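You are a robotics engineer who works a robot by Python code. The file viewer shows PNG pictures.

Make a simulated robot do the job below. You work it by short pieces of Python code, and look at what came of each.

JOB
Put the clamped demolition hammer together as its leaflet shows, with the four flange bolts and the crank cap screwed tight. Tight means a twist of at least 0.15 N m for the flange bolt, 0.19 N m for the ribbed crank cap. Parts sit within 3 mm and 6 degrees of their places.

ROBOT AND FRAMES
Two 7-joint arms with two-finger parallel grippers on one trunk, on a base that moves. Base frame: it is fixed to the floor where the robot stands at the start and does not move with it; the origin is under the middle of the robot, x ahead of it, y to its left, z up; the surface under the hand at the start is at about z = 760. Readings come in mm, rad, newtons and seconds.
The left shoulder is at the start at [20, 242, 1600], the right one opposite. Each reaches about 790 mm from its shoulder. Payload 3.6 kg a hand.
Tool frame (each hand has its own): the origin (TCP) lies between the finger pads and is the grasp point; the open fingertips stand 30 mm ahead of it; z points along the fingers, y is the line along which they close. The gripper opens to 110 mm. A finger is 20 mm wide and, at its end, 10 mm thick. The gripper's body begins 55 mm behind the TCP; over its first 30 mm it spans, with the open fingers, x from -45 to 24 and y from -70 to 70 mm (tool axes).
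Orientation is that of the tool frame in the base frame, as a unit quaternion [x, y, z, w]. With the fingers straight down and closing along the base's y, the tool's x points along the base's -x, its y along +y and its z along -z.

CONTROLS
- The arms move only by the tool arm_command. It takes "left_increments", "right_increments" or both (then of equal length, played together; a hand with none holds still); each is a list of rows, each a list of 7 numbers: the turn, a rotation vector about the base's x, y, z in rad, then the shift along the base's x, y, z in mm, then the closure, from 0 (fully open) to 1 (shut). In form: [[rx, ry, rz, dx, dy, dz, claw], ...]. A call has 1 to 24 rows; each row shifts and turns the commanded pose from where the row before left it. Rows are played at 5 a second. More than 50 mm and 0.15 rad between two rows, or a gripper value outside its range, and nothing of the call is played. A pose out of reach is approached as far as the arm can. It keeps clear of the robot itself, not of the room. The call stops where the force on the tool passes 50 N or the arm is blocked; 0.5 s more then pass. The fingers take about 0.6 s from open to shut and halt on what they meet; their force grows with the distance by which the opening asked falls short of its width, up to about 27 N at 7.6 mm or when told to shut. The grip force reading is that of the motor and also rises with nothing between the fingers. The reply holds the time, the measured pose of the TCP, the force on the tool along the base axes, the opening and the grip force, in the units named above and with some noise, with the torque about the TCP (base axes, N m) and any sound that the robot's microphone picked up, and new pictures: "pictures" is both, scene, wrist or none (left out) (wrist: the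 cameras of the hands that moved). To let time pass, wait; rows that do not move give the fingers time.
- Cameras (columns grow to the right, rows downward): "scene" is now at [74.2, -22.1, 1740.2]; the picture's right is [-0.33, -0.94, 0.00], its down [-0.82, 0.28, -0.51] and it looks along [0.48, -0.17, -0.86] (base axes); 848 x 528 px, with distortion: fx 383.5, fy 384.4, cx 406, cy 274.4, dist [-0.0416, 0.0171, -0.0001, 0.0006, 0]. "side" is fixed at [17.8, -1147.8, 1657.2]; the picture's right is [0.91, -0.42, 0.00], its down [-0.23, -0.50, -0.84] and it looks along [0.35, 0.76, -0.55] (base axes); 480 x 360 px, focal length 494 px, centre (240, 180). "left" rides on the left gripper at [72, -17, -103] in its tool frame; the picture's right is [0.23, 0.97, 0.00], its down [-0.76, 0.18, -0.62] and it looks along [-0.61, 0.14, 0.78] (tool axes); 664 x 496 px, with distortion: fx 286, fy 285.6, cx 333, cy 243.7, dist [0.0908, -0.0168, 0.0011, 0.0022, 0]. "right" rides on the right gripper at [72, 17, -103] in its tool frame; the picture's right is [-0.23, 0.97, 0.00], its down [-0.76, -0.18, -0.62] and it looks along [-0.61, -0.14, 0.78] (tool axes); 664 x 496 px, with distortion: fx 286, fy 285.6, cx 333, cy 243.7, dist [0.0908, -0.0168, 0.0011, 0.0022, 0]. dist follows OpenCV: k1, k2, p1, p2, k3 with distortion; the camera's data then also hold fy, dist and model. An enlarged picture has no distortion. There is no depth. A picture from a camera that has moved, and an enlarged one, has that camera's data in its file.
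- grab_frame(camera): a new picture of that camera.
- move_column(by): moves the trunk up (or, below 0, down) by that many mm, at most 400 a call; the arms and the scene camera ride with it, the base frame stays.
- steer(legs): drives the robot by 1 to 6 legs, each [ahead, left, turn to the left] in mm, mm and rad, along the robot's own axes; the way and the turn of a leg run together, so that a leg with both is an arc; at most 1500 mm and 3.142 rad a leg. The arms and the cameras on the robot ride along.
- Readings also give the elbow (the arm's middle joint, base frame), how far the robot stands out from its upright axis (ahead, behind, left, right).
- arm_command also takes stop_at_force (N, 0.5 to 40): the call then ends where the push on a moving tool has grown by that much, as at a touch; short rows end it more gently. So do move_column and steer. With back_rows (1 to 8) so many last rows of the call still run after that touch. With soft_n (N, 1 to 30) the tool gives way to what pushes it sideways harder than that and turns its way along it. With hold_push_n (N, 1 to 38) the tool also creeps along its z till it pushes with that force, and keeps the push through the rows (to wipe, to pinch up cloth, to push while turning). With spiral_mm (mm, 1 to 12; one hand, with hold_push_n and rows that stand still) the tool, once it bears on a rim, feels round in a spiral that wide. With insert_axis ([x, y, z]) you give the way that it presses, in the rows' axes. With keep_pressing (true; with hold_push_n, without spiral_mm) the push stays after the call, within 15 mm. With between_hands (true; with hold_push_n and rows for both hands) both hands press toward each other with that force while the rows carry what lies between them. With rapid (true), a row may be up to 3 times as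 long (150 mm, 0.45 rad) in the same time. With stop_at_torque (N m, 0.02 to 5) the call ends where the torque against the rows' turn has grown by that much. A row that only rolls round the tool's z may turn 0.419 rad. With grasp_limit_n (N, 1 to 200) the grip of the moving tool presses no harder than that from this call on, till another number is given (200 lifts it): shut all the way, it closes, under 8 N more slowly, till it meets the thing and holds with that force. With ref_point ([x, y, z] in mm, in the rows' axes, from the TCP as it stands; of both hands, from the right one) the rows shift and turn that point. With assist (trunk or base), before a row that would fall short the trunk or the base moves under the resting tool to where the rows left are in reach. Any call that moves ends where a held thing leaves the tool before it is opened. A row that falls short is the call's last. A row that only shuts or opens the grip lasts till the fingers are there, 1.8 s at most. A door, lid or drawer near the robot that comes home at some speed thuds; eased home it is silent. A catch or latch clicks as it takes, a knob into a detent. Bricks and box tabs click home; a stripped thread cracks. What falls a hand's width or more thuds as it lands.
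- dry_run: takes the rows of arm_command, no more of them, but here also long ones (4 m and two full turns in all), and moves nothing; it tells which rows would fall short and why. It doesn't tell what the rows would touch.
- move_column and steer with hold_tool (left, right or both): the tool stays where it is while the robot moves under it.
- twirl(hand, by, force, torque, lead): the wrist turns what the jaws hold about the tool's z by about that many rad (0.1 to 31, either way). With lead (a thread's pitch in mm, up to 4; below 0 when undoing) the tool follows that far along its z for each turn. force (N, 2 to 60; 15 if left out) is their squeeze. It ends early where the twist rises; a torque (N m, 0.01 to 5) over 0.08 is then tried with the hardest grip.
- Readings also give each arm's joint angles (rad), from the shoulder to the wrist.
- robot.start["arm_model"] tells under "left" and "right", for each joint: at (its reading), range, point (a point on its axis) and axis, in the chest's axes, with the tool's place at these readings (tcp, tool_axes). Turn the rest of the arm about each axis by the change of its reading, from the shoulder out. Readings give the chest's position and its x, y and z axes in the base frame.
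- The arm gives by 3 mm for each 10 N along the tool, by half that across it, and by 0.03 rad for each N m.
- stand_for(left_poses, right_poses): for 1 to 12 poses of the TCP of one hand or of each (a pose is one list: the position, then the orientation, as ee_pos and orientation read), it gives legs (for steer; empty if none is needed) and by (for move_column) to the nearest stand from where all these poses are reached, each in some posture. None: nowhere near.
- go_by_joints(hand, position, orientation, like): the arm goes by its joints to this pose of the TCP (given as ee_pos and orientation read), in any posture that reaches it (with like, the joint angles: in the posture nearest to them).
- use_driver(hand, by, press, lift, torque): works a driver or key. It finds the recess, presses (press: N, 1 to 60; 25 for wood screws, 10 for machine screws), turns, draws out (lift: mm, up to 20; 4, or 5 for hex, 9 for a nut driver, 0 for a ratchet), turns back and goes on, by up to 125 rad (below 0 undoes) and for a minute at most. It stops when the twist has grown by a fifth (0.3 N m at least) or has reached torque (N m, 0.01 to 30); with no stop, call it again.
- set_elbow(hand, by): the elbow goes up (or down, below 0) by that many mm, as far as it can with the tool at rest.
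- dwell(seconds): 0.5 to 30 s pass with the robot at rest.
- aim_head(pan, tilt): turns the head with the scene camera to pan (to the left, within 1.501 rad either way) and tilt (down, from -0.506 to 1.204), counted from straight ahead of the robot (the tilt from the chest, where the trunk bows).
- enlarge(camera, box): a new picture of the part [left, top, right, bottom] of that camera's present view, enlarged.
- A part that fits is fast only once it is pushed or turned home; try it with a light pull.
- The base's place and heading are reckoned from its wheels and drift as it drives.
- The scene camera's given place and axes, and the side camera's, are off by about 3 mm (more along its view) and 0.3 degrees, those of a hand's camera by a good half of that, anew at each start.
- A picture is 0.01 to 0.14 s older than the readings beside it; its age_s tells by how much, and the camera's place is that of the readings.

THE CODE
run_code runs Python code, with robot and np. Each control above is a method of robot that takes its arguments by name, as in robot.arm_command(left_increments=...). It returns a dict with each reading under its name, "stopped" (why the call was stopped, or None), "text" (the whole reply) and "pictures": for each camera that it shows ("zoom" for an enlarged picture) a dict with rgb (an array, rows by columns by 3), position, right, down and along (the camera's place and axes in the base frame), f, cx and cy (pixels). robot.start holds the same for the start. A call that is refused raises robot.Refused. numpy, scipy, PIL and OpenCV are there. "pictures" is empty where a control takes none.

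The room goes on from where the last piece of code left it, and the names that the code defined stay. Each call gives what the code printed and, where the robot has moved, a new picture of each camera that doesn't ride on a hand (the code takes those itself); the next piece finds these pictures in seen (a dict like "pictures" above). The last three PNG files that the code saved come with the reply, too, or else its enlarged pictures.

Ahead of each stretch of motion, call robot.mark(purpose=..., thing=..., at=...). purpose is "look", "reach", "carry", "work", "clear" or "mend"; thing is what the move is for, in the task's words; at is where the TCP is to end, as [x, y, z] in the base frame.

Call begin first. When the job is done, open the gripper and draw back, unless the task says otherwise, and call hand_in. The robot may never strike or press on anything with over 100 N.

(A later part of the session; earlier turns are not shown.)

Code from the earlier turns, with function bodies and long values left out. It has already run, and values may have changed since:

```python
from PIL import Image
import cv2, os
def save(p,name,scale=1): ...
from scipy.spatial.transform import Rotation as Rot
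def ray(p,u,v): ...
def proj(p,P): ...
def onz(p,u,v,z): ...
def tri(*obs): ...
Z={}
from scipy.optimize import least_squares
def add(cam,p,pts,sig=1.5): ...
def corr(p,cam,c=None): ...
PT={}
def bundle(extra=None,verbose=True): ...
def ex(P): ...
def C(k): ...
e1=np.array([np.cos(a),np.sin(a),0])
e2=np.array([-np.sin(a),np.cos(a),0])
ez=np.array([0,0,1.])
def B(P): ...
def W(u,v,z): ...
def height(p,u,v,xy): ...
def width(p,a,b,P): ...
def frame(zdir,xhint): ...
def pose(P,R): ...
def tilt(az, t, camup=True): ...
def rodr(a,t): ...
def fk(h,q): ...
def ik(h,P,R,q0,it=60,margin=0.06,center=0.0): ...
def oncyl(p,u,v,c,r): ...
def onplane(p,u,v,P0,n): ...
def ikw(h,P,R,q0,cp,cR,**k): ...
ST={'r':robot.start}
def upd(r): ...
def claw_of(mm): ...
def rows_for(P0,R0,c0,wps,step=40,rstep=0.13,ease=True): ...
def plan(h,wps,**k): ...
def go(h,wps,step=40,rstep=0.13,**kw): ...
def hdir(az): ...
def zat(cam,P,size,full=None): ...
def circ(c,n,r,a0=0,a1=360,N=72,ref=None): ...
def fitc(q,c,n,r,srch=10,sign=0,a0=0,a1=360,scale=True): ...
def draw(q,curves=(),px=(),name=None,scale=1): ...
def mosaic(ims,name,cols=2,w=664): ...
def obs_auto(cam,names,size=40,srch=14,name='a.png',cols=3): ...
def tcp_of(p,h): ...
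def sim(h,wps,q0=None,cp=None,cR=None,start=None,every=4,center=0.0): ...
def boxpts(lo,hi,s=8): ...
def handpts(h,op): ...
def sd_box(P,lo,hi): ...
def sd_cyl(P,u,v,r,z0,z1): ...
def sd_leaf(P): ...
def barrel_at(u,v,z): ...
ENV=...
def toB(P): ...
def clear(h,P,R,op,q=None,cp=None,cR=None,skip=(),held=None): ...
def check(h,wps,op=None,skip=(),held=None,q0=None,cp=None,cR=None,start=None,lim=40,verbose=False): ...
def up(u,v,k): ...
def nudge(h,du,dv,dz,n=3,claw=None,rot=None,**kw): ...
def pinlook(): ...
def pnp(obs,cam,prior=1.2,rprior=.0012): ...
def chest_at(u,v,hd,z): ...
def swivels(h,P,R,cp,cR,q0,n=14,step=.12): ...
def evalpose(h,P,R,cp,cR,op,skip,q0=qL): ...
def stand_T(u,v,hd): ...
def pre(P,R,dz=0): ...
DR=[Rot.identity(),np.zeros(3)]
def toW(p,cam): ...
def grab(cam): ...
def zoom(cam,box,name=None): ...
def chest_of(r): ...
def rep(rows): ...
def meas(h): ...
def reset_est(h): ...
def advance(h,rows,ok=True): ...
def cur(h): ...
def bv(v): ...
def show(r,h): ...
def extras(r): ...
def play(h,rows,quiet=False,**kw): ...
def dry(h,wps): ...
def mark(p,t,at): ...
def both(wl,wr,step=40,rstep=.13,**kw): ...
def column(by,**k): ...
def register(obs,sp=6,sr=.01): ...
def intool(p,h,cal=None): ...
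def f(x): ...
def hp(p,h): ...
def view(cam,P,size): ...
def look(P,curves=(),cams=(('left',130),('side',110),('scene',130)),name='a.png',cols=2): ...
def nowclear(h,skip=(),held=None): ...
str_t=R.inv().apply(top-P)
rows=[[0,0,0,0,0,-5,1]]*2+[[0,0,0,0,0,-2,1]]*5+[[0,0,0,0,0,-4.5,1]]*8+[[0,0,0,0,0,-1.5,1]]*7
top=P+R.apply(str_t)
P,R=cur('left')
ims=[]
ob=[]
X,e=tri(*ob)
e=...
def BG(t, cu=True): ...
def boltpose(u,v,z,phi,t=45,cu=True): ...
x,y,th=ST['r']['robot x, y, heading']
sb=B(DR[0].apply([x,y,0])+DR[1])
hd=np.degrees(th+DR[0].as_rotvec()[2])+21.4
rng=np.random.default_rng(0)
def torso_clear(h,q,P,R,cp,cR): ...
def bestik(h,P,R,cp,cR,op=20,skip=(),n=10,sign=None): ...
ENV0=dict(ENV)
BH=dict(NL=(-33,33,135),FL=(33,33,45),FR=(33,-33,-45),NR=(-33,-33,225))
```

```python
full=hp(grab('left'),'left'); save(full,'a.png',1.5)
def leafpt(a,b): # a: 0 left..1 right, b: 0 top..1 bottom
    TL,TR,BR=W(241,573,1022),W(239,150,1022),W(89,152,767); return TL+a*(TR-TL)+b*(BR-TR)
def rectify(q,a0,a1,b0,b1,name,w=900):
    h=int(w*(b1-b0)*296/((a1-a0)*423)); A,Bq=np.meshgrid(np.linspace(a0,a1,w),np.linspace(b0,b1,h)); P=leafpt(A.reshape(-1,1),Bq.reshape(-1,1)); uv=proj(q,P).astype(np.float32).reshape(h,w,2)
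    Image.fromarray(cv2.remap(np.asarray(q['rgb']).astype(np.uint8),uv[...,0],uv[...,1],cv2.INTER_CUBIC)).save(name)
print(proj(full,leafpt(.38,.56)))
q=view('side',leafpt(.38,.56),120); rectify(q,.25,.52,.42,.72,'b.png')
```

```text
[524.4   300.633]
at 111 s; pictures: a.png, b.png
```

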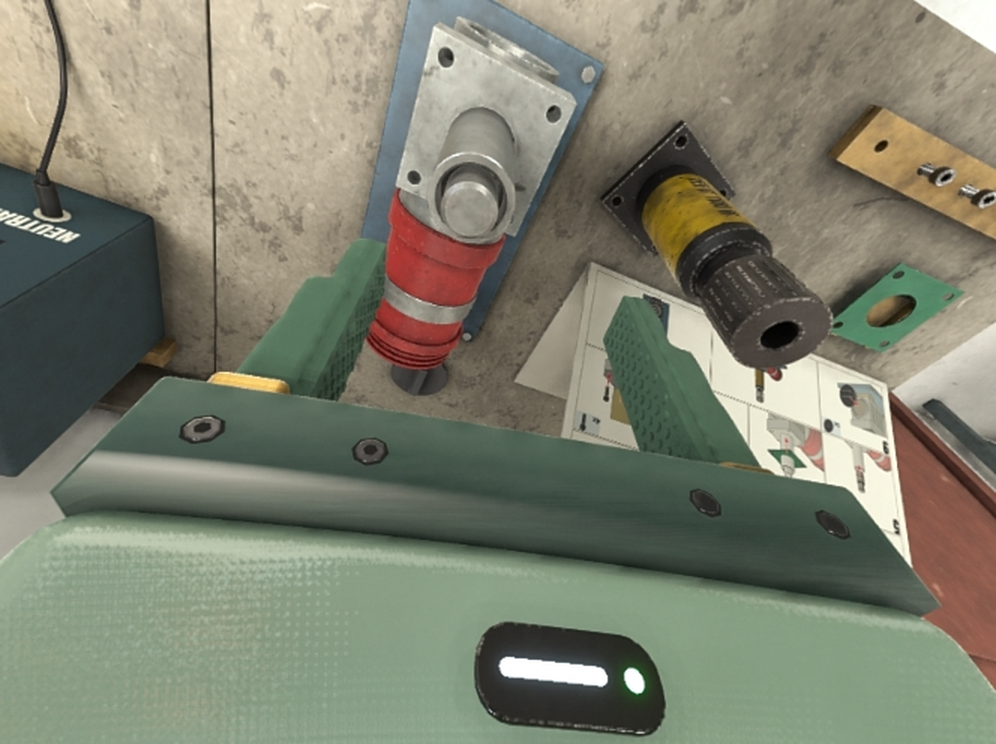

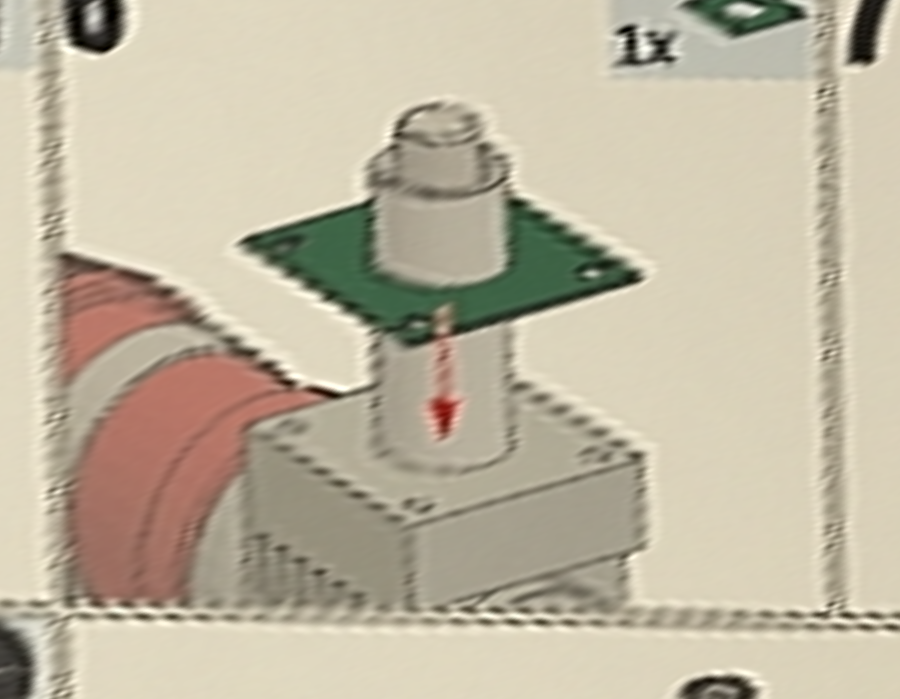

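```python
GC=np.mean([PT[k] for k in('gNL','gNR','gFL','gFR')],0); print(B(GC),[B(PT[k]) for k in('gNL','gNR','gFL','gFR')])
q=view('left',GC,130); ob=[]
for k in('gNL','gNR','gFL','gFR'):
    c1,s1,e,uv=fitc(q,PT[k],ez,4.5,14,0); print(k,B(onz(q,*c1,PT[k][2])),s1,e)
draw(q,[circ(GC,ez,21,N=30),[GC+a*43*e1+b*43*e2 for a in(-1,1) for b in(-1,1)]],name='a.png')
TG=27; BACK=14
def gpose(C0,az,t=TG,back=BACK,sink=1.5):
    R=tilt(az,t); return C0-back*hdir(az)-sink*ez-R.apply([0,0,30]),R
cp,cR=chest_at(sb[0],sb[1],hd,1450); q0=np.array(ST['r']['left_joint angles'])
for az in(-90,90):
    Pg,Rg=gpose(GC,az); Ph,Rh=gpose(W(0,0,895.5),180)
    wps=[(W(0,200,1085),frame(-ez,hdir(190+(az%360-190)*.4)),0.1),(Pg+[0,0,112+50],Rg,claw_of(104))]
    print('az',az); qa=check('left',wps); dry('left',wps)
    qb=check('left',[(Pg,Rg,claw_of(104))],q0=qa,cp=cp,cR=cR,start=(Pg+[0,0,50],Rg),skip=['gasket'])
    qc=check('left',[(Pg+[0,0,60],Rg,.2),(W(10,330,1070),tilt((az%360+180)/2,TG),.2),(Ph+[0,0,150],Rh,.2),(Ph,Rh,.2)],op=86,q0=qb,cp=cp,cR=cR,start=(Pg,Rg),skip=['gasket',('fing','house'),('fing','table')],verbose=True)
```

```text
[ 14.4 470.1 775.1] [array([-18.5, 503.1, 775.1]), array([-18.6, 436.9, 775.1]), array([ 47.4, 503.1, 775.1]), array([ 47.4, 437.1, 775.1])]
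gNL [-19.4 504.  775.1] 1.0243328086219223 0.5261566562281895
gNR [-19.3 437.6 775.1] 1.050191169635905 0.2775465649512468
gFL [ 46.7 503.9 775.1] 1.0547762079178562 0.21178351990052452
gFR [ 46.9 437.8 775.1] 1.0403771422245471 0.3116077671411474
az -90
ik err 0.001 q [-1.02  0.15  0.47  1.31  1.98 -0.78  1.26]
5 every row is in reach
ik err 0.000 q [-0.82  0.15  0.51  1.    2.05 -0.85  1.07]
   ('fing', 'table') (9.5, [14.0, 498.0, 800.0])
   ('fing', 'leaf') (11.6, [14.0, 498.0, 800.0])
   ('fing', 'rack') (23.7, [14.0, 498.0, 800.0])
   ('fing', 'bolts') (33.4, [14.0, 498.0, 800.0])
   ('body', 'leaf') (34.5, [14.0, 498.0, 800.0])
0 [ 14.4 497.7 820. ] [-0.9   0.15  0.49  1.13  2.03 -0.82  1.15] el [-124.  559. 1243.] 
4 [ 13.8 473.6 890.5] [-1.09  0.08  0.55  1.56  1.78 -0.91  1.46] el [-154.  587. 1287.] 
8 [ 12.5 424.3 952.1] [-1.09 -0.02  0.68  1.9   1.6  -1.26  1.7 ] el [-183.  580. 1289.] 
12 [  11.2  375.  1013.8] [-1.09  0.01  0.71  2.18  1.6  -1.54  1.9 ] el [-175.  583. 1290.] 
16 [  10.4  323.1 1070. ] [-1.08  0.19  0.67  2.4   1.68 -1.74  2.15] el [-120.  594. 1289.] 
20 [  14.6  244.3 1070.2] [-0.83  0.45  0.45  2.38  1.66 -1.83  2.38] el [ -28.  557. 1247.] 
24 [  18.8  165.5 1070.4] [-0.48  0.65  0.16  2.25  1.72 -1.92  2.52] el [  51.  484. 1219.] 
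28 [  23.    86.7 1070.5] [-0.06  0.68 -0.14  2.04  1.82 -2.03  2.53] el [  92.  391. 1204.] 
32 [  27.2    7.8 1070.7] [ 0.29  0.58 -0.35  1.74  1.89 -2.18  2.45] el [  97.  296. 1202.] 
36 [ 27.6  -0.  999.7] [ 0.26  0.43 -0.3   1.51  1.65 -2.08  2.17] el [  59.  284. 1178.] 
40 [ 27.6  -0.  920.7] [ 0.27  0.32 -0.28  1.2   1.42 -1.85  1.84] el [  32.  266. 1168.] 
ik err 0.001 q [ 0.27  0.32 -0.28  1.2   1.42 -1.85  1.84]
   ('body', 'tube') (10.7, [28.0, -0.0, 921.0])
   ('fing', 'motor') (21.3, [28.0, -0.0, 921.0])
   ('fing', 'tube') (22.8, [28.0, -0.0, 1000.0])
   ('fing', 'leaf') (29.1, [14.0, 498.0, 820.0])
   ('cam', 'tube') (34.2, [28.0, -0.0, 921.0])
az 90
ik err 0.000 q [-0.55  0.89 -0.72  1.68  0.86 -1.33  0.72]
5 every row is in reach
ik err 0.000 q [-0.45  0.76 -0.75  1.42  0.8  -1.22  0.58]
   ('fing', 'table') (9.5, [14.0, 442.0, 800.0])
   ('fing', 'leaf') (11.6, [14.0, 442.0, 800.0])
   ('fing', 'rack') (23.7, [14.0, 442.0, 800.0])
   ('fing', 'bolts') (33.4, [14.0, 442.0, 800.0])
   ('body', 'leaf') (34.5, [14.0, 442.0, 800.0])
0 [ 14.4 442.5 820.3] [-0.49  0.81 -0.74  1.53  0.82 -1.26  0.64] el [  70.  492. 1239.] 
4 [ 13.7 423.6 895.4] [-0.6   1.   -0.64  1.87  0.99 -1.41  0.88] el [ 109.  504. 1287.] 
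8 [ 12.2 385.9 965.7] [-0.66  1.19 -0.51  2.12  1.24 -1.45  1.17] el [ 147.  492. 1332.] 
12 [  10.7  348.2 1036.1] [-0.75  1.46 -0.36  2.32  1.45 -1.29  1.43] el [ 190.  455. 1398.] 
16 [  12.2  288.7 1070.1] [-0.68  1.42 -0.18  2.35  1.7  -1.43  1.63] el [ 188.  456. 1391.] 
20 [  16.5  209.  1070.3] [-0.21  1.16 -0.38  2.21  1.89 -1.76  1.9 ] el [ 168.  437. 1314.] 
24 [  20.7  129.3 1070.4] [ 0.09  0.99 -0.5   2.04  1.96 -1.88  2.12] el [ 158.  386. 1270.] 
28 [  25.    49.5 1070.6] [ 0.31  0.82 -0.57  1.85  1.94 -1.93  2.29] el [ 145.  327. 1244.] 
32 [  27.6   -0.  1040.5] [ 0.39  0.67 -0.58  1.63  1.83 -1.89  2.27] el [ 121.  289. 1223.] 
36 [ 27.6  -0.  960.7] [ 0.33  0.54 -0.56  1.37  1.64 -1.75  2.01] el [  87.  280. 1196.] 
ik err 0.001 q [ 0.34  0.47 -0.55  1.2   1.56 -1.66  1.86]
   ('body', 'tube') (10.7, [28.0, -0.0, 921.0])
   ('fing', 'motor') (21.3, [28.0, -0.0, 921.0])
   ('fing', 'tube') (22.8, [28.0, -0.0, 1001.0])
   ('fing', 'leaf') (29.2, [14.0, 442.0, 820.0])
   ('cam', 'tube') (34.2, [28.0, -0.0, 921.0])
at 111 s; pictures: scene, side, a.png
```

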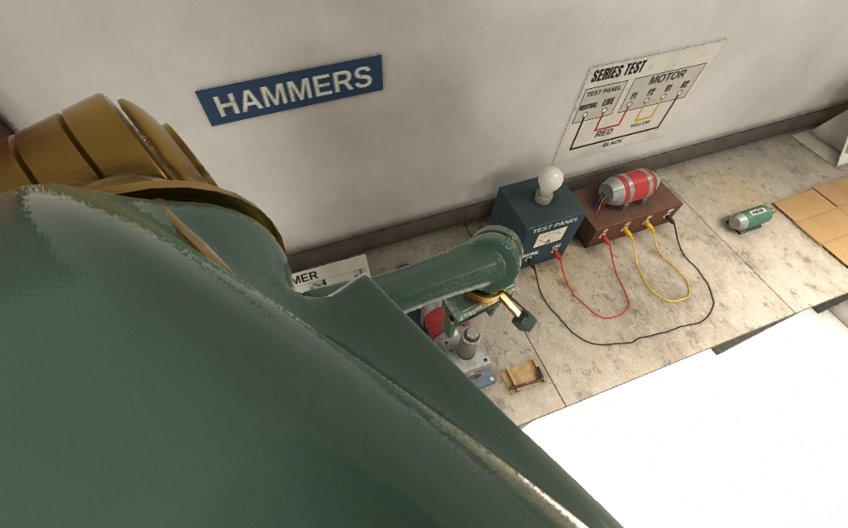

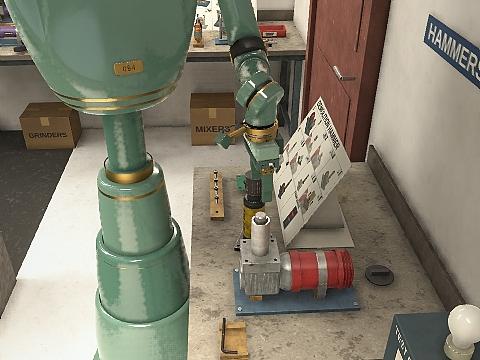

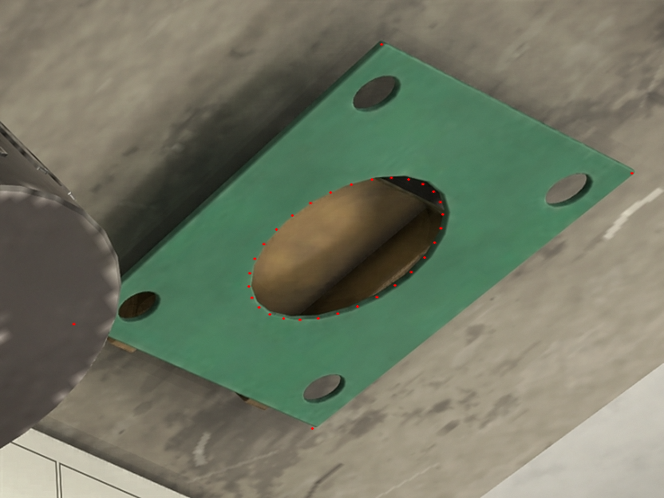

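```python
q=view('left',GC+30*e1-8*ez,80); draw(q,name='a.png',scale=1.5)
for uv in[(122,346),(250,402),(385,180),(440,212),(300,310),(425,205)]:
    pass
q2=view('side',GC,100); draw(q2,name='b.png',scale=2)
q3=corr(Z['l_rack'],'left'); q4=corr(Z['r_rack'],'right')
mosaic([cv2.resize(np.asarray(Z['l_rack']['rgb'])[300:498,200:464],None,fx=3,fy=3,interpolation=cv2.INTER_CUBIC),cv2.resize(np.asarray(Z['r_rack']['rgb'])[280:478,270:534],None,fx=3,fy=3,interpolation=cv2.INTER_CUBIC)],'c.png')
Z['l_g1']=q
```

```text
at 111 s; pictures: a.png, b.png, c.png
```

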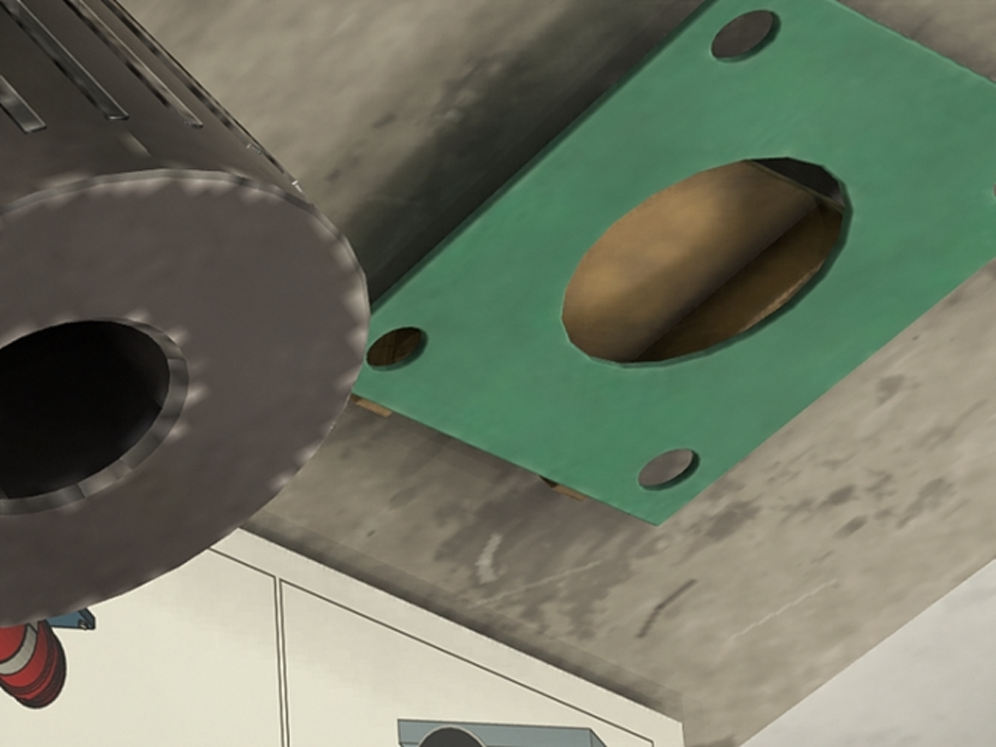

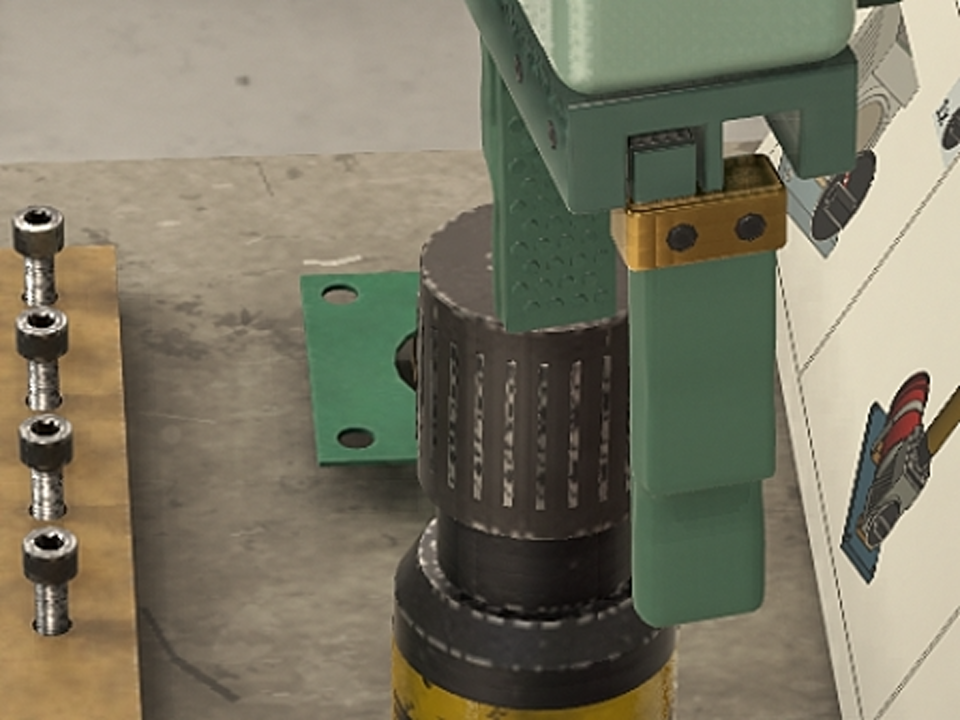

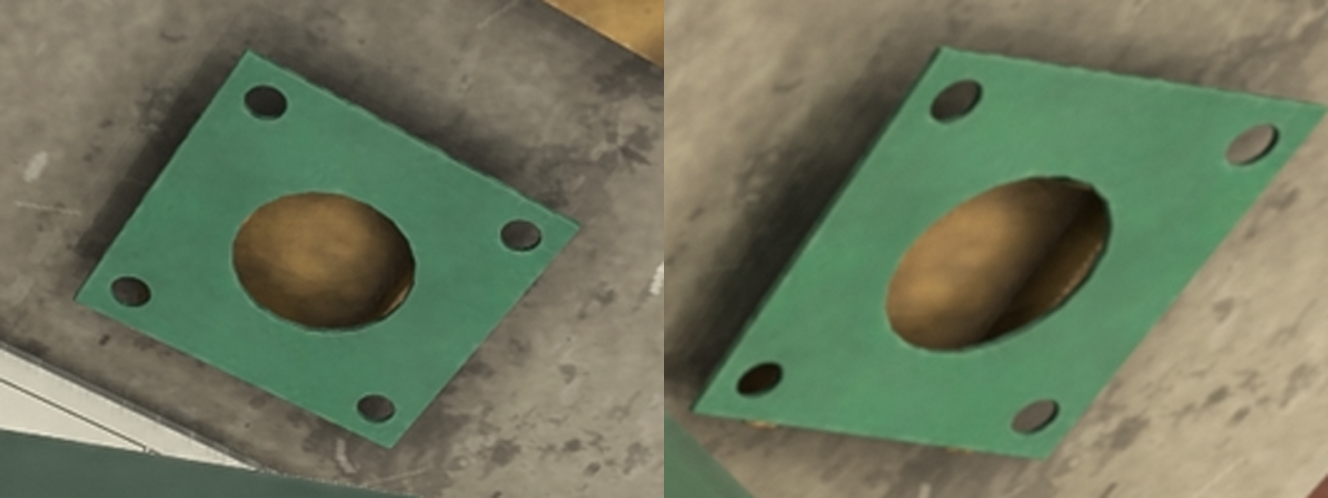

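```python
GC=GC+np.array(-0.6*e1+0.6*e2)
Pg,Rg=gpose(GC,0)
wps=[(W(0,170,1085),frame(-ez,hdir(130)),0.1),(W(0,370,1040),tilt(55,15),0.1),(Pg+[0,0,112+50],Rg,claw_of(104))]
qa=check('left',wps,verbose=True); dry('left',wps)
qb=check('left',[(Pg,Rg,claw_of(104))],q0=qa,cp=cp,cR=cR,start=(Pg+[0,0,50],Rg),skip=['gasket'],verbose=True)
for azh in(90,180):
    Ph,Rh=gpose(W(0,0,895.5),azh)
    qc=check('left',[(Pg+[0,0,60],Rg,.2),(W(10,320,1070),tilt(azh*.5,TG),.2),(Ph+[0,0,150],Rh,.2),(Ph,Rh,.2)],op=86,q0=qb,cp=cp,cR=cR,start=(Pg,Rg),skip=['gasket',('fing','house'),('fing','table')],verbose=True)
```

```text
0 [  -0.4   30.2 1085.3] [ 0.06  0.29 -0.39  1.77  1.   -2.12  2.42] el [  -2.  319. 1263.] 
4 [  -0.2   88.4 1085.2] [-0.08  0.48 -0.44  1.95  1.05 -2.03  2.09] el [  32.  376. 1279.] 
8 [  -0.1  146.6 1085. ] [-0.22  0.67 -0.48  2.09  1.04 -1.86  1.73] el [  66.  426. 1311.] 
12 [  -0.   205.6 1077. ] [-0.33  0.84 -0.54  2.15  1.   -1.72  1.38] el [  94.  458. 1346.] 
16 [   0.   265.  1063.6] [-0.41  0.96 -0.64  2.16  0.91 -1.61  1.07] el [ 113.  474. 1375.] 
20 [   0.   324.3 1050.3] [-0.47  1.04 -0.76  2.15  0.77 -1.53  0.78] el [ 124.  484. 1397.] 
24 [  -1.3  379.4 1032.8] [-0.52  1.06 -0.9   2.09  0.55 -1.48  0.53] el [ 122.  493. 1403.] 
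28 [  -6.8  420.  1001.4] [-0.52  0.97 -1.06  1.93  0.24 -1.46  0.35] el [ 101.  502. 1386.] 
32 [-12.4 460.5 970.1] [-0.51  0.89 -1.23  1.7  -0.07 -1.43  0.23] el [  77.  506. 1368.] 
ik err 0.000 q [-0.51  0.86 -1.27  1.63 -0.14 -1.42  0.21]
9 every row is in reach
0 [-13.8 470.7 833.6] [-0.48  0.82 -1.28  1.55 -0.17 -1.37  0.21] el [  63.  501. 1240.] 
ik err 0.000 q [-0.43  0.73 -1.31  1.37 -0.21 -1.27  0.21]
   ('fing', 'table') (9.5, [-14.0, 471.0, 800.0])
   ('body', 'bolts') (32.7, [-14.0, 471.0, 800.0])
0 [-13.8 470.7 820.2] [-0.46  0.79 -1.29  1.48 -0.18 -1.33  0.21] el [  56.  497. 1232.] 
4 [-10.2 447.6 892.4] [-0.56  0.95 -1.17  1.87  0.01 -1.56  0.23] el [  90.  510. 1272.] 
8 [ -2.8 401.3 956.8] [-0.61  1.03 -0.97  2.19  0.35 -1.83  0.33] el [ 108.  510. 1293.] 
12 [   4.5  355.  1021.3] [-0.65  1.02 -0.7   2.44  0.79 -2.19  0.54] el [ 111.  509. 1296.] 
16 [   9.4  300.5 1070. ] [-0.67  0.    0.01  2.45  0.58 -2.58 -0.23] el [-157.  488. 1190.] ERR 0.077
20 [   7.1  220.9 1070.2] [-0.37 -0.32  0.08  2.37  0.42 -2.76 -0.26] el [-212.  367. 1164.] 
24 [   4.9  141.2 1070.4] [-0.14 -0.34  0.08  2.11  0.43 -2.8   0.01] el [-192.  302. 1154.] ERR 0.092
28 [   2.6   61.5 1070.5] [ 0.12 -0.34  0.13  1.78  0.48 -2.8   0.29] el [-161.  231. 1160.] ERR 0.161
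32 [   0.3  -18.2 1070.7] [ 0.47 -0.34  0.23  1.31  0.55 -2.8   0.61] el [-122.  144. 1197.] ERR 0.151
36 [   0.   -27.6 1000.4] [ 0.45 -0.29  0.17  1.19  0.62 -2.72  0.68] el [-112.  152. 1190.] 
40 [  0.  -27.6 920.7] [ 0.52 -0.12 -0.11  0.79  0.62 -2.21  0.55] el [ -60.  150. 1193.] 
ik err 0.169 q [ 0.52 -0.12 -0.11  0.79  0.62 -2.21  0.55]
   ('fing', 'motor') (7.5, [0.0, -28.0, 921.0])
   ('body', 'tube') (10.7, [0.0, -28.0, 921.0])
   ('fing', 'tube') (22.8, [0.0, -28.0, 1000.0])
   ('cam', 'tube') (34.2, [0.0, -28.0, 921.0])
0 [-13.8 470.7 819.9] [-0.46  0.79 -1.29  1.48 -0.18 -1.33  0.21] el [  56.  497. 1232.] 
4 [-10.9 452.3 885.8] [-0.56  0.93 -1.15  1.84  0.04 -1.55  0.26] el [  85.  511. 1268.] 
8 [ -4.9 414.7 938.3] [-0.63  0.98 -0.91  2.12  0.43 -1.78  0.45] el [  98.  514. 1285.] 
12 [  1.  377.  990.7] [-0.67  1.   -0.63  2.32  0.89 -2.05  0.75] el [ 106.  513. 1292.] 
16 [   7.   339.3 1043.1] [-0.62  1.03 -0.4   2.44  1.42 -2.28  1.17] el [ 121.  499. 1297.] 
20 [  12.1  281.7 1070.1] [-0.33  1.08 -0.4   2.39  1.84 -2.31  1.55] el [ 147.  456. 1293.] 
24 [  16.4  203.3 1070.3] [-0.03  0.98 -0.48  2.19  2.03 -2.3   1.84] el [ 148.  406. 1265.] 
28 [  20.7  124.8 1070.4] [ 0.17  0.86 -0.5   1.99  2.07 -2.23  2.07] el [ 142.  360. 1243.] 
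32 [  25.1   46.4 1070.6] [ 0.3   0.73 -0.49  1.81  1.99 -2.13  2.28] el [ 127.  316. 1226.] 
36 [  27.6   -0.  1038.6] [ 0.33  0.59 -0.45  1.62  1.8  -2.02  2.3 ] el [ 100.  289. 1205.] 
40 [ 27.6  -0.  960. ] [ 0.29  0.46 -0.42  1.37  1.59 -1.86  2.01] el [  66.  280. 1183.] 
ik err 0.020 q [ 0.3   0.4  -0.41  1.2   1.49 -1.76  1.86]
   ('body', 'tube') (10.7, [28.0, -0.0, 921.0])
   ('fing', 'motor') (21.3, [28.0, -0.0, 921.0])
   ('fing', 'tube') (22.8, [28.0, -0.0, 999.0])
   ('cam', 'tube') (34.2, [28.0, -0.0, 921.0])
at 111 s; pictures: scene, side
```

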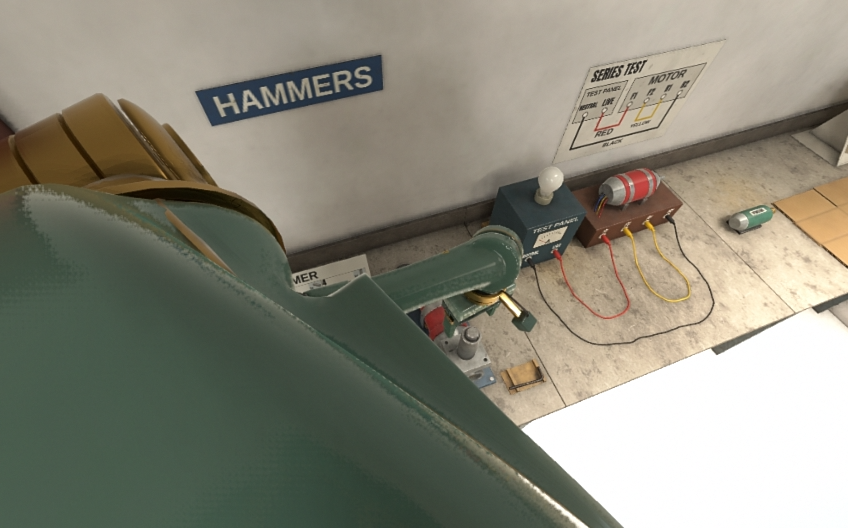

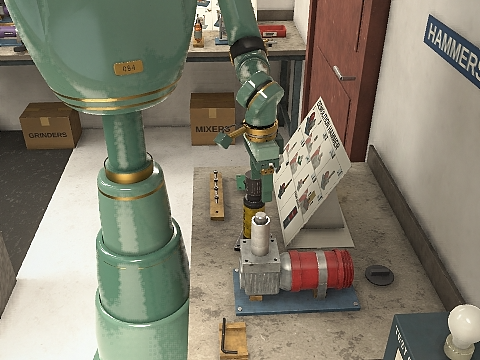

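```python
wps=[(W(0,170,1080),frame(-ez,hdir(130)),0.15),(W(0,350,1030),tilt(55,15),0.1),(Pg+[0,0,72+35],Rg,claw_of(104))]
t=dry('left',wps); assert 'every' in t
mark('reach','gasket',Pg)
r=go('left',wps); r=column(-72); show(r,'left')
def gasket_fit(q,C0,yaw0=0,names=((-1,1),(-1,-1),(1,1),(1,-1)),r=4.7,srch=16,name=None,n=ez):
    pts=[];px=[];nom=[]
    for a,b in names:
        o=Rot.from_rotvec(ez*np.radians(yaw0)).apply(33.05*(a*e1+b*e2)); c1,s1,e,uv=fitc(q,C0+o,n,r,srch,0); pts.append((o,c1)); px.append(uv[::4]); print(a,b,round(s1*r,2),round(e,2),end=' | ')
    f=lambda x: np.concatenate([(proj(q,C0+x[:3]+Rot.from_rotvec(ez*x[3]).apply(o))-c) for o,c in pts]+[[x[2]/1.5]])
    s=least_squares(f,np.zeros(4),x_scale='jac',loss='soft_l1'); print('res',s.fun.round(1))
    if name: draw(q,px=px,name=name,scale=1.5)
    return C0+s.x[:3],yaw0+np.degrees(s.x[3])
q=view('left',GC,170); G,gy=gasket_fit(q,GC,name='a.png'); print(B(G),gy)
c1,s1,e,uv=fitc(q,G,ez,21,6,0); print('centre hole r',s1*21,e)
```

```text
9 every row is in reach
left t 117.3 B [-13.4 469.5 907. ] z [ 0.453 -0.001 -0.892] x [ 0.892 -0.     0.453] Fb [ 0.6 -0.2  0.8] Tb [-0.01 -0.01  0.03] open 103.3 grip 0.1 q [-0.41  0.72 -1.33  1.34 -0.2  -1.26  0.22] el [  42.  488. 1328.] 
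chest [221.2, -23.1, 1491.1] None []
left t 118.8 B [-13.8 471.8 834.9] z [ 0.452 -0.004 -0.892] x [ 0.892 -0.001  0.452] Fb [ 0.5 -0.4 -0.7] Tb [-0.   -0.02 -0.04] open 103.3 grip 0.1 q [-0.65  0.62 -0.9   1.33 -0.42 -1.09 -0.04] el [   8.  526. 1269.] 
-1 1 4.77 0.24 | -1 -1 4.39 0.19 | 1 1 4.65 0.25 | 1 -1 4.69 0.23 | res [ 0.2 -0.6  0.3  1.  -0.1 -0.  -0.4 -0.1 -0.1]
[ 13.4 470.9 774.9] 0.11037152083043858
centre hole r 21.09955549352504 0.7281019401390045
at 119 s; pictures: scene, side, a.png
```

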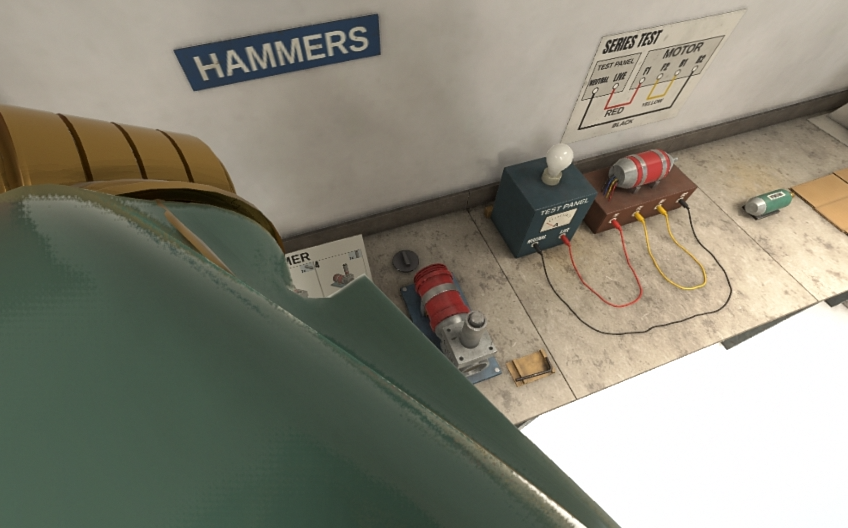

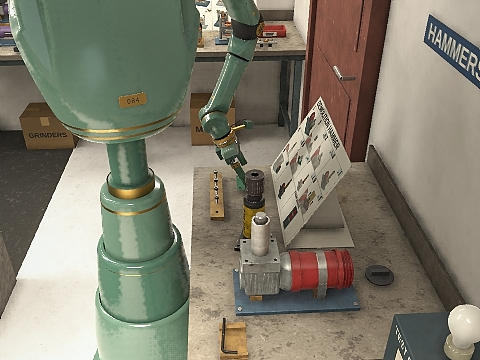

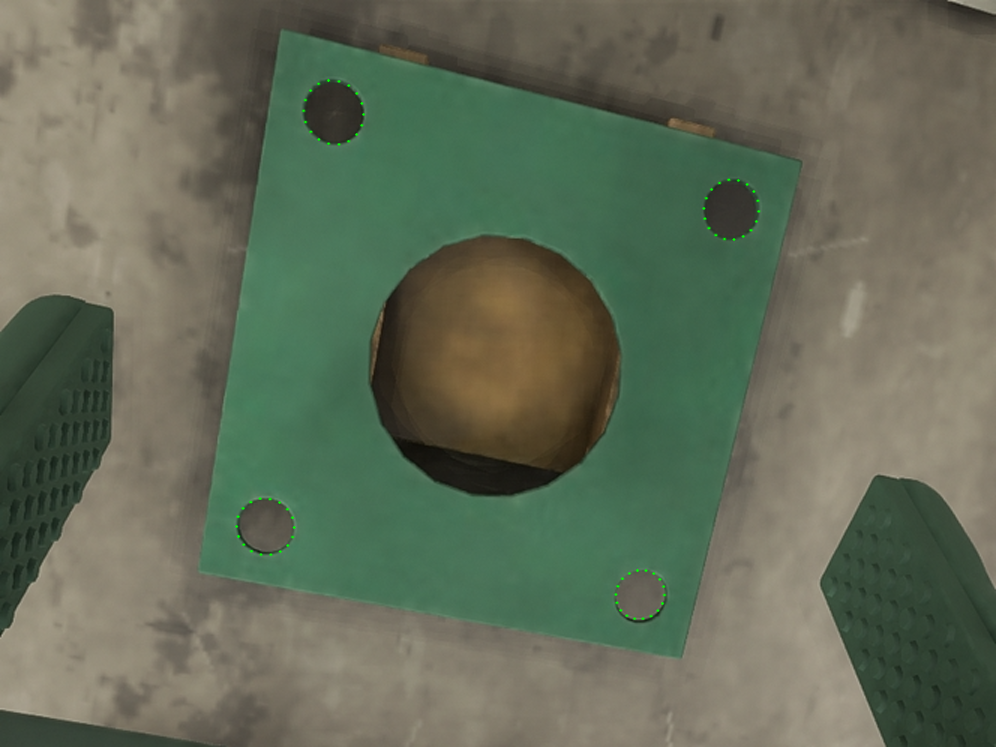

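```python
cs=[onz(q,*up(u,v,1.5),G[2]) for u,v in[(281,29),(801,160),(682,658),(200,572)]]; print([B(c_) for c_ in cs])
Pg,Rg=gpose(G,gy,sink=2.0)
r=go('left',[(Pg,Rg,claw_of(96),3)])
r=play('left',[[0]*6+[1]],grasp_limit_n=10)
P,R=cur('left'); q=view('left',G,150); G2,gy2=gasket_fit(q,G,name='a.png'); print(B(G2),gy2)
g_t=R.inv().apply(G2-P); gR_t=R.inv()*Rot.from_rotvec(ez*np.radians(gy2)); print(g_t)
look(G,[[G2+a*43*e1+b*43*e2 for a in(-1,1) for b in(-1,1)]],cams=(('side',100),),name='b.png',cols=1)
```

```text
[array([ 56.2, 513.8, 774.9]), array([ 56.5, 428.1, 774.9]), array([-29.3, 427.6, 774.9]), array([-29.6, 513.3, 774.9])]
left t 119.8 B [-14.9 470.6 799.7] z [ 0.454  0.001 -0.891] x [0.891 0.    0.454] Fb [-0.1  0.7  0.4] Tb [-0.01  0.02 -0.01] open 95.6 grip 0.0 q [-0.55  0.53 -0.93  1.1  -0.49 -0.99 -0.  ] el [ -14.  503. 1245.] 
left t 121.3 B [-15.1 470.6 799.6] z [ 0.455  0.001 -0.891] x [ 0.891 -0.001  0.455] Fb [ 0.2 -0.   1.2] Tb [ 0.03 -0.04  0.02] open 85.5 grip 7.7 q [-0.55  0.52 -0.93  1.1  -0.49 -0.99 -0.  ] el [ -14.  503. 1245.] 
-1 1 4.76 0.25 | -1 -1 4.4 0.33 | 1 1 4.71 0.25 | 1 -1 4.73 0.24 | res [ 0.1 -0.7  0.4  0.7 -0.1  0.1 -0.5 -0.1  0.4]
[ 13.  470.8 775.5] -0.04026437088050847
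[14.093 -0.218 34.255]
at 121 s; pictures: scene, side, a.png, b.png
```

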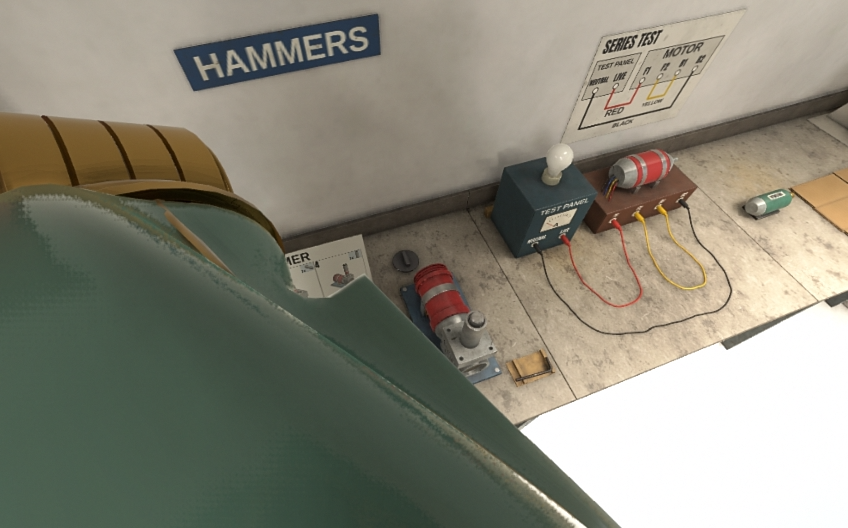

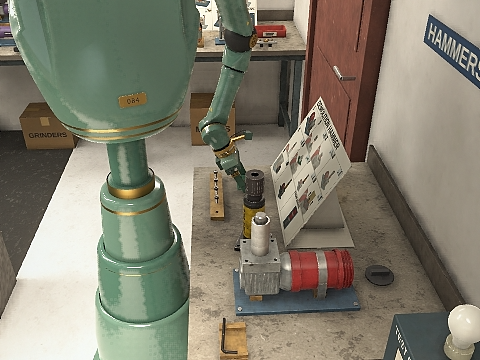

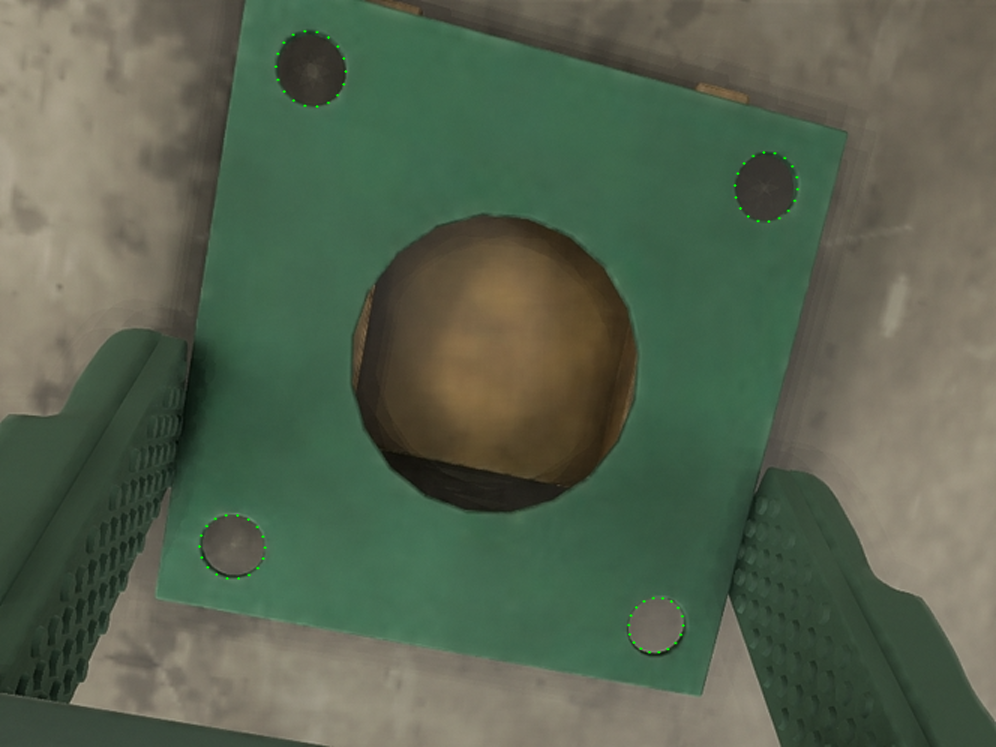

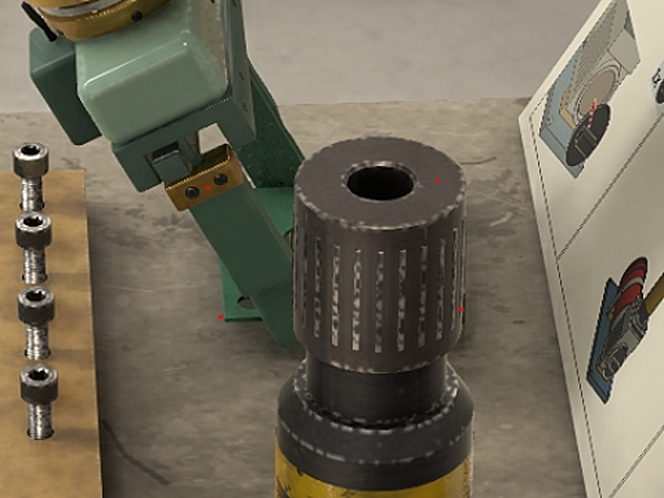

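```python
Rh=Rot.from_rotvec(ez*np.pi)*gR_t.inv(); Ph=W(0,0,1014)-Rh.apply(g_t)
def yawed(a): return Rot.from_rotvec(ez*np.radians(a))*gR_t.inv()
heldg=np.array([g_t+gR_t.apply(a*e1+b*e2) for a in(-43,0,43) for b in(-43,0,43)])
wps=[(P+[0,0,50],R,1,2),(W(20,400,990),yawed(45),1),(W(35,290,1058),yawed(90),1),(W(35,110,1060),yawed(145),1),(Ph+[0,0,10],Rh,1),(Ph,Rh,1,1)]
check('left',wps,op=86,held=heldg,skip=['gasket',('fing','table'),('held','table')]); t=dry('left',wps+[(Ph-[0,0,118],Rh,1)])
assert 'every' in t
mark('carry','gasket',Ph-[0,0,113])
r=go('left',wps)
P,R=cur('left'); G=P+R.apply(g_t); q=view('left',G,150); G3,gy3=gasket_fit(q,G,name='a.png'); print(B(G),B(G3),gy3)
c1,s1,e,uv=fitc(q,W(-.5,-1,999.6),ez,10.5,16,0); print('striker',B(onz(q,*c1,999.6)),s1,e)
draw(q,[circ(W(0,0,984.3),ez,20.5,N=36),circ(G3,ez,21.2,N=36)]+[circ(PT[k],ez,4.25,N=10) for k in('NL','NR','FL','FR')],px=[uv[::3]],name='a.png',scale=1.5)
look(G,[[G3+a*43*e1+b*43*e2 for a in(-1,1) for b in(-1,1)],circ(G3,ez,21.2,N=24)],cams=(('side',110),('scene',150)),name='b.png')
```

```text
ik err 0.150 q [ 0.37 -0.31  0.63  1.5   0.97 -2.68  1.82]
   ('held', 'tube') (14.0, [28.0, 0.0, 1038.0])
   ('fing', 'tube') (21.5, [30.0, 35.0, 1052.0])
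12 every row is in reach
left t 128.7 B [  28.5    0.8 1037.2] z [-0.455 -0.001 -0.891] x [-0.891 -0.001  0.455] Fb [ 0.4 -0.4 -0.5] Tb [0.01 0.04 0.02] open 85.5 grip 8.1 q [ 0.3   0.53 -0.44  1.49  1.69 -1.94  2.15] el [  86.  287. 1232.] 
-1 1 4.41 0.34 | -1 -1 4.46 0.22 | 1 1 4.42 0.26 | 1 -1 4.49 0.3 | res [ 0.   0.1 -0.1 -0.2  0.   0.   0.1  0.1 -0.6]
[   0.4    0.5 1013. ] [   0.4    0.6 1012.2] 0.055461834787633855
striker [ -1.7  -0.3 999.6] 0.9983053351104342 0.25202508187676426
at 129 s; pictures: scene, side, a.png, b.png
```

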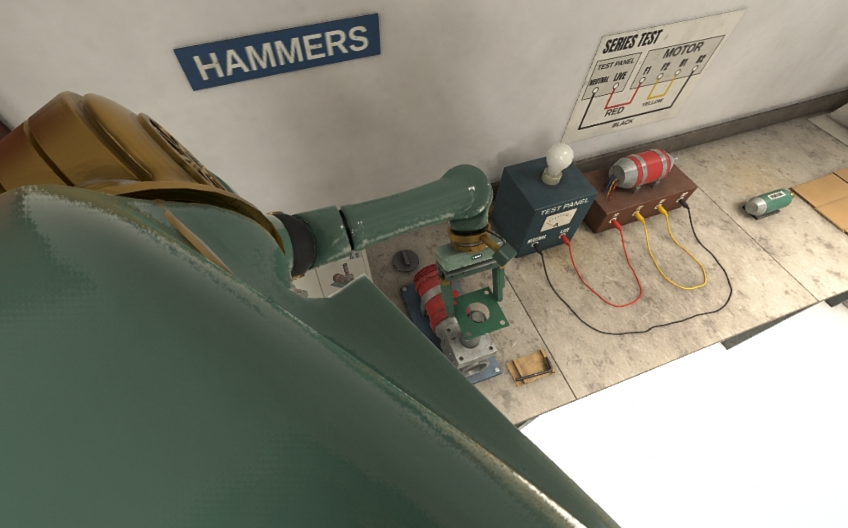

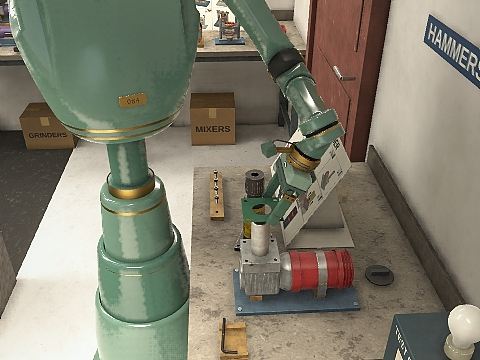

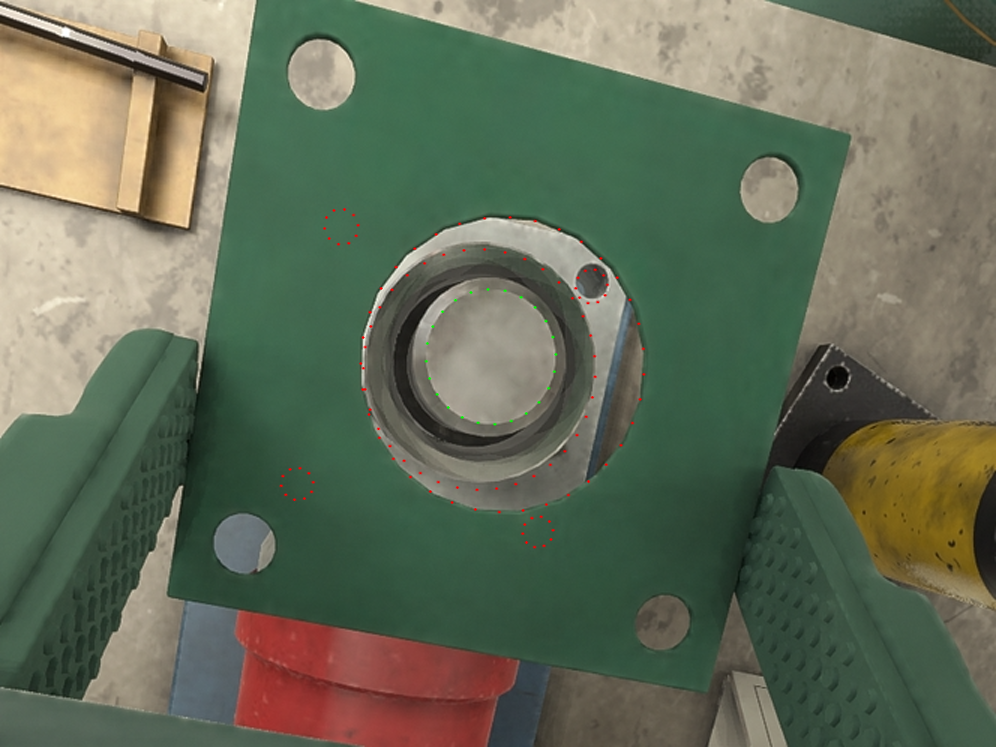

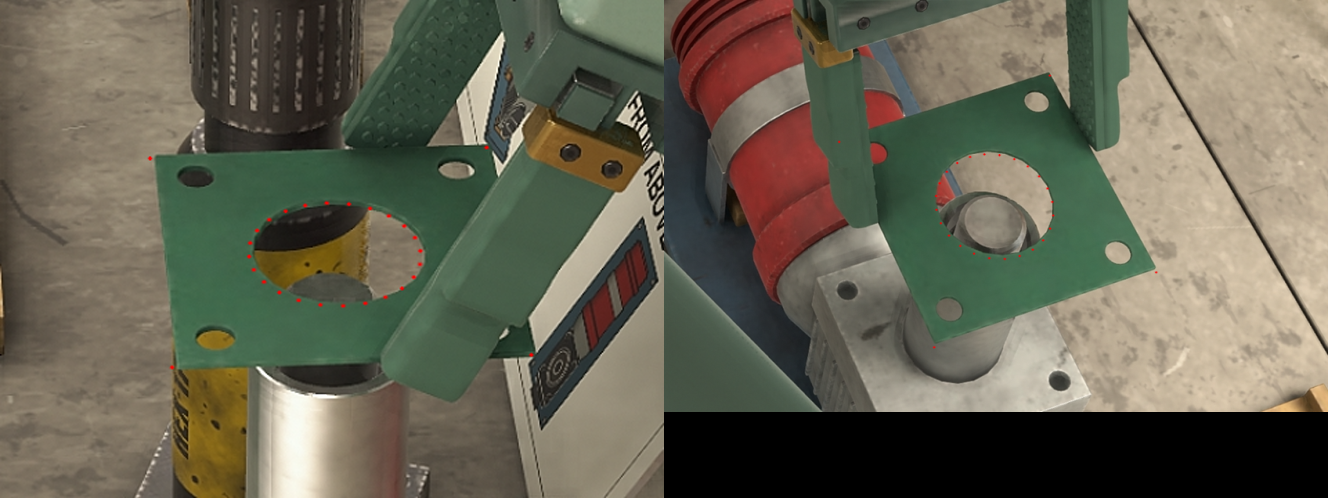

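```python
g_t=R.inv().apply(G3-P)
r=nudge('left',-1.6,-0.5,-22.5,3)
P,R=cur('left'); G=P+R.apply(g_t); q=view('left',G,80)
c1,s1,e,uv=fitc(q,W(-1.2,0,984.3),ez,19.7,10,0); T=onz(q,*c1,984.3); c2,s2,e2_,uv2=fitc(q,G,ez,21.1,6,0); print('tube',B(T),s1*19.7,e,'gasket',B(onz(q,*c2,G[2])),s2*21.1)
draw(q,px=[uv[::3],uv2[::3]],name='a.png',scale=1.5)
look(G,[circ(G,ez,21.2,N=24)],cams=(('side',70),('scene',100)),name='b.png')
```

```text
left t 129.6 B [  27.4   -0.1 1015.2] z [-0.455 -0.    -0.891] x [-0.891 -0.001  0.455] Fb [-0.3  0.3  0.3] Tb [ 0.01 -0.03  0.02] open 85.5 grip 8.0 q [ 0.29  0.49 -0.44  1.42  1.63 -1.88  2.07] el [  76.  282. 1231.] 
tube [ -1.3   0.4 984.3] 19.865883379949665 1.4821880430147774 gasket [ -0.7  -0.3 990.3] 21.002729115986444
at 130 s; pictures: scene, side, a.png, b.png
```

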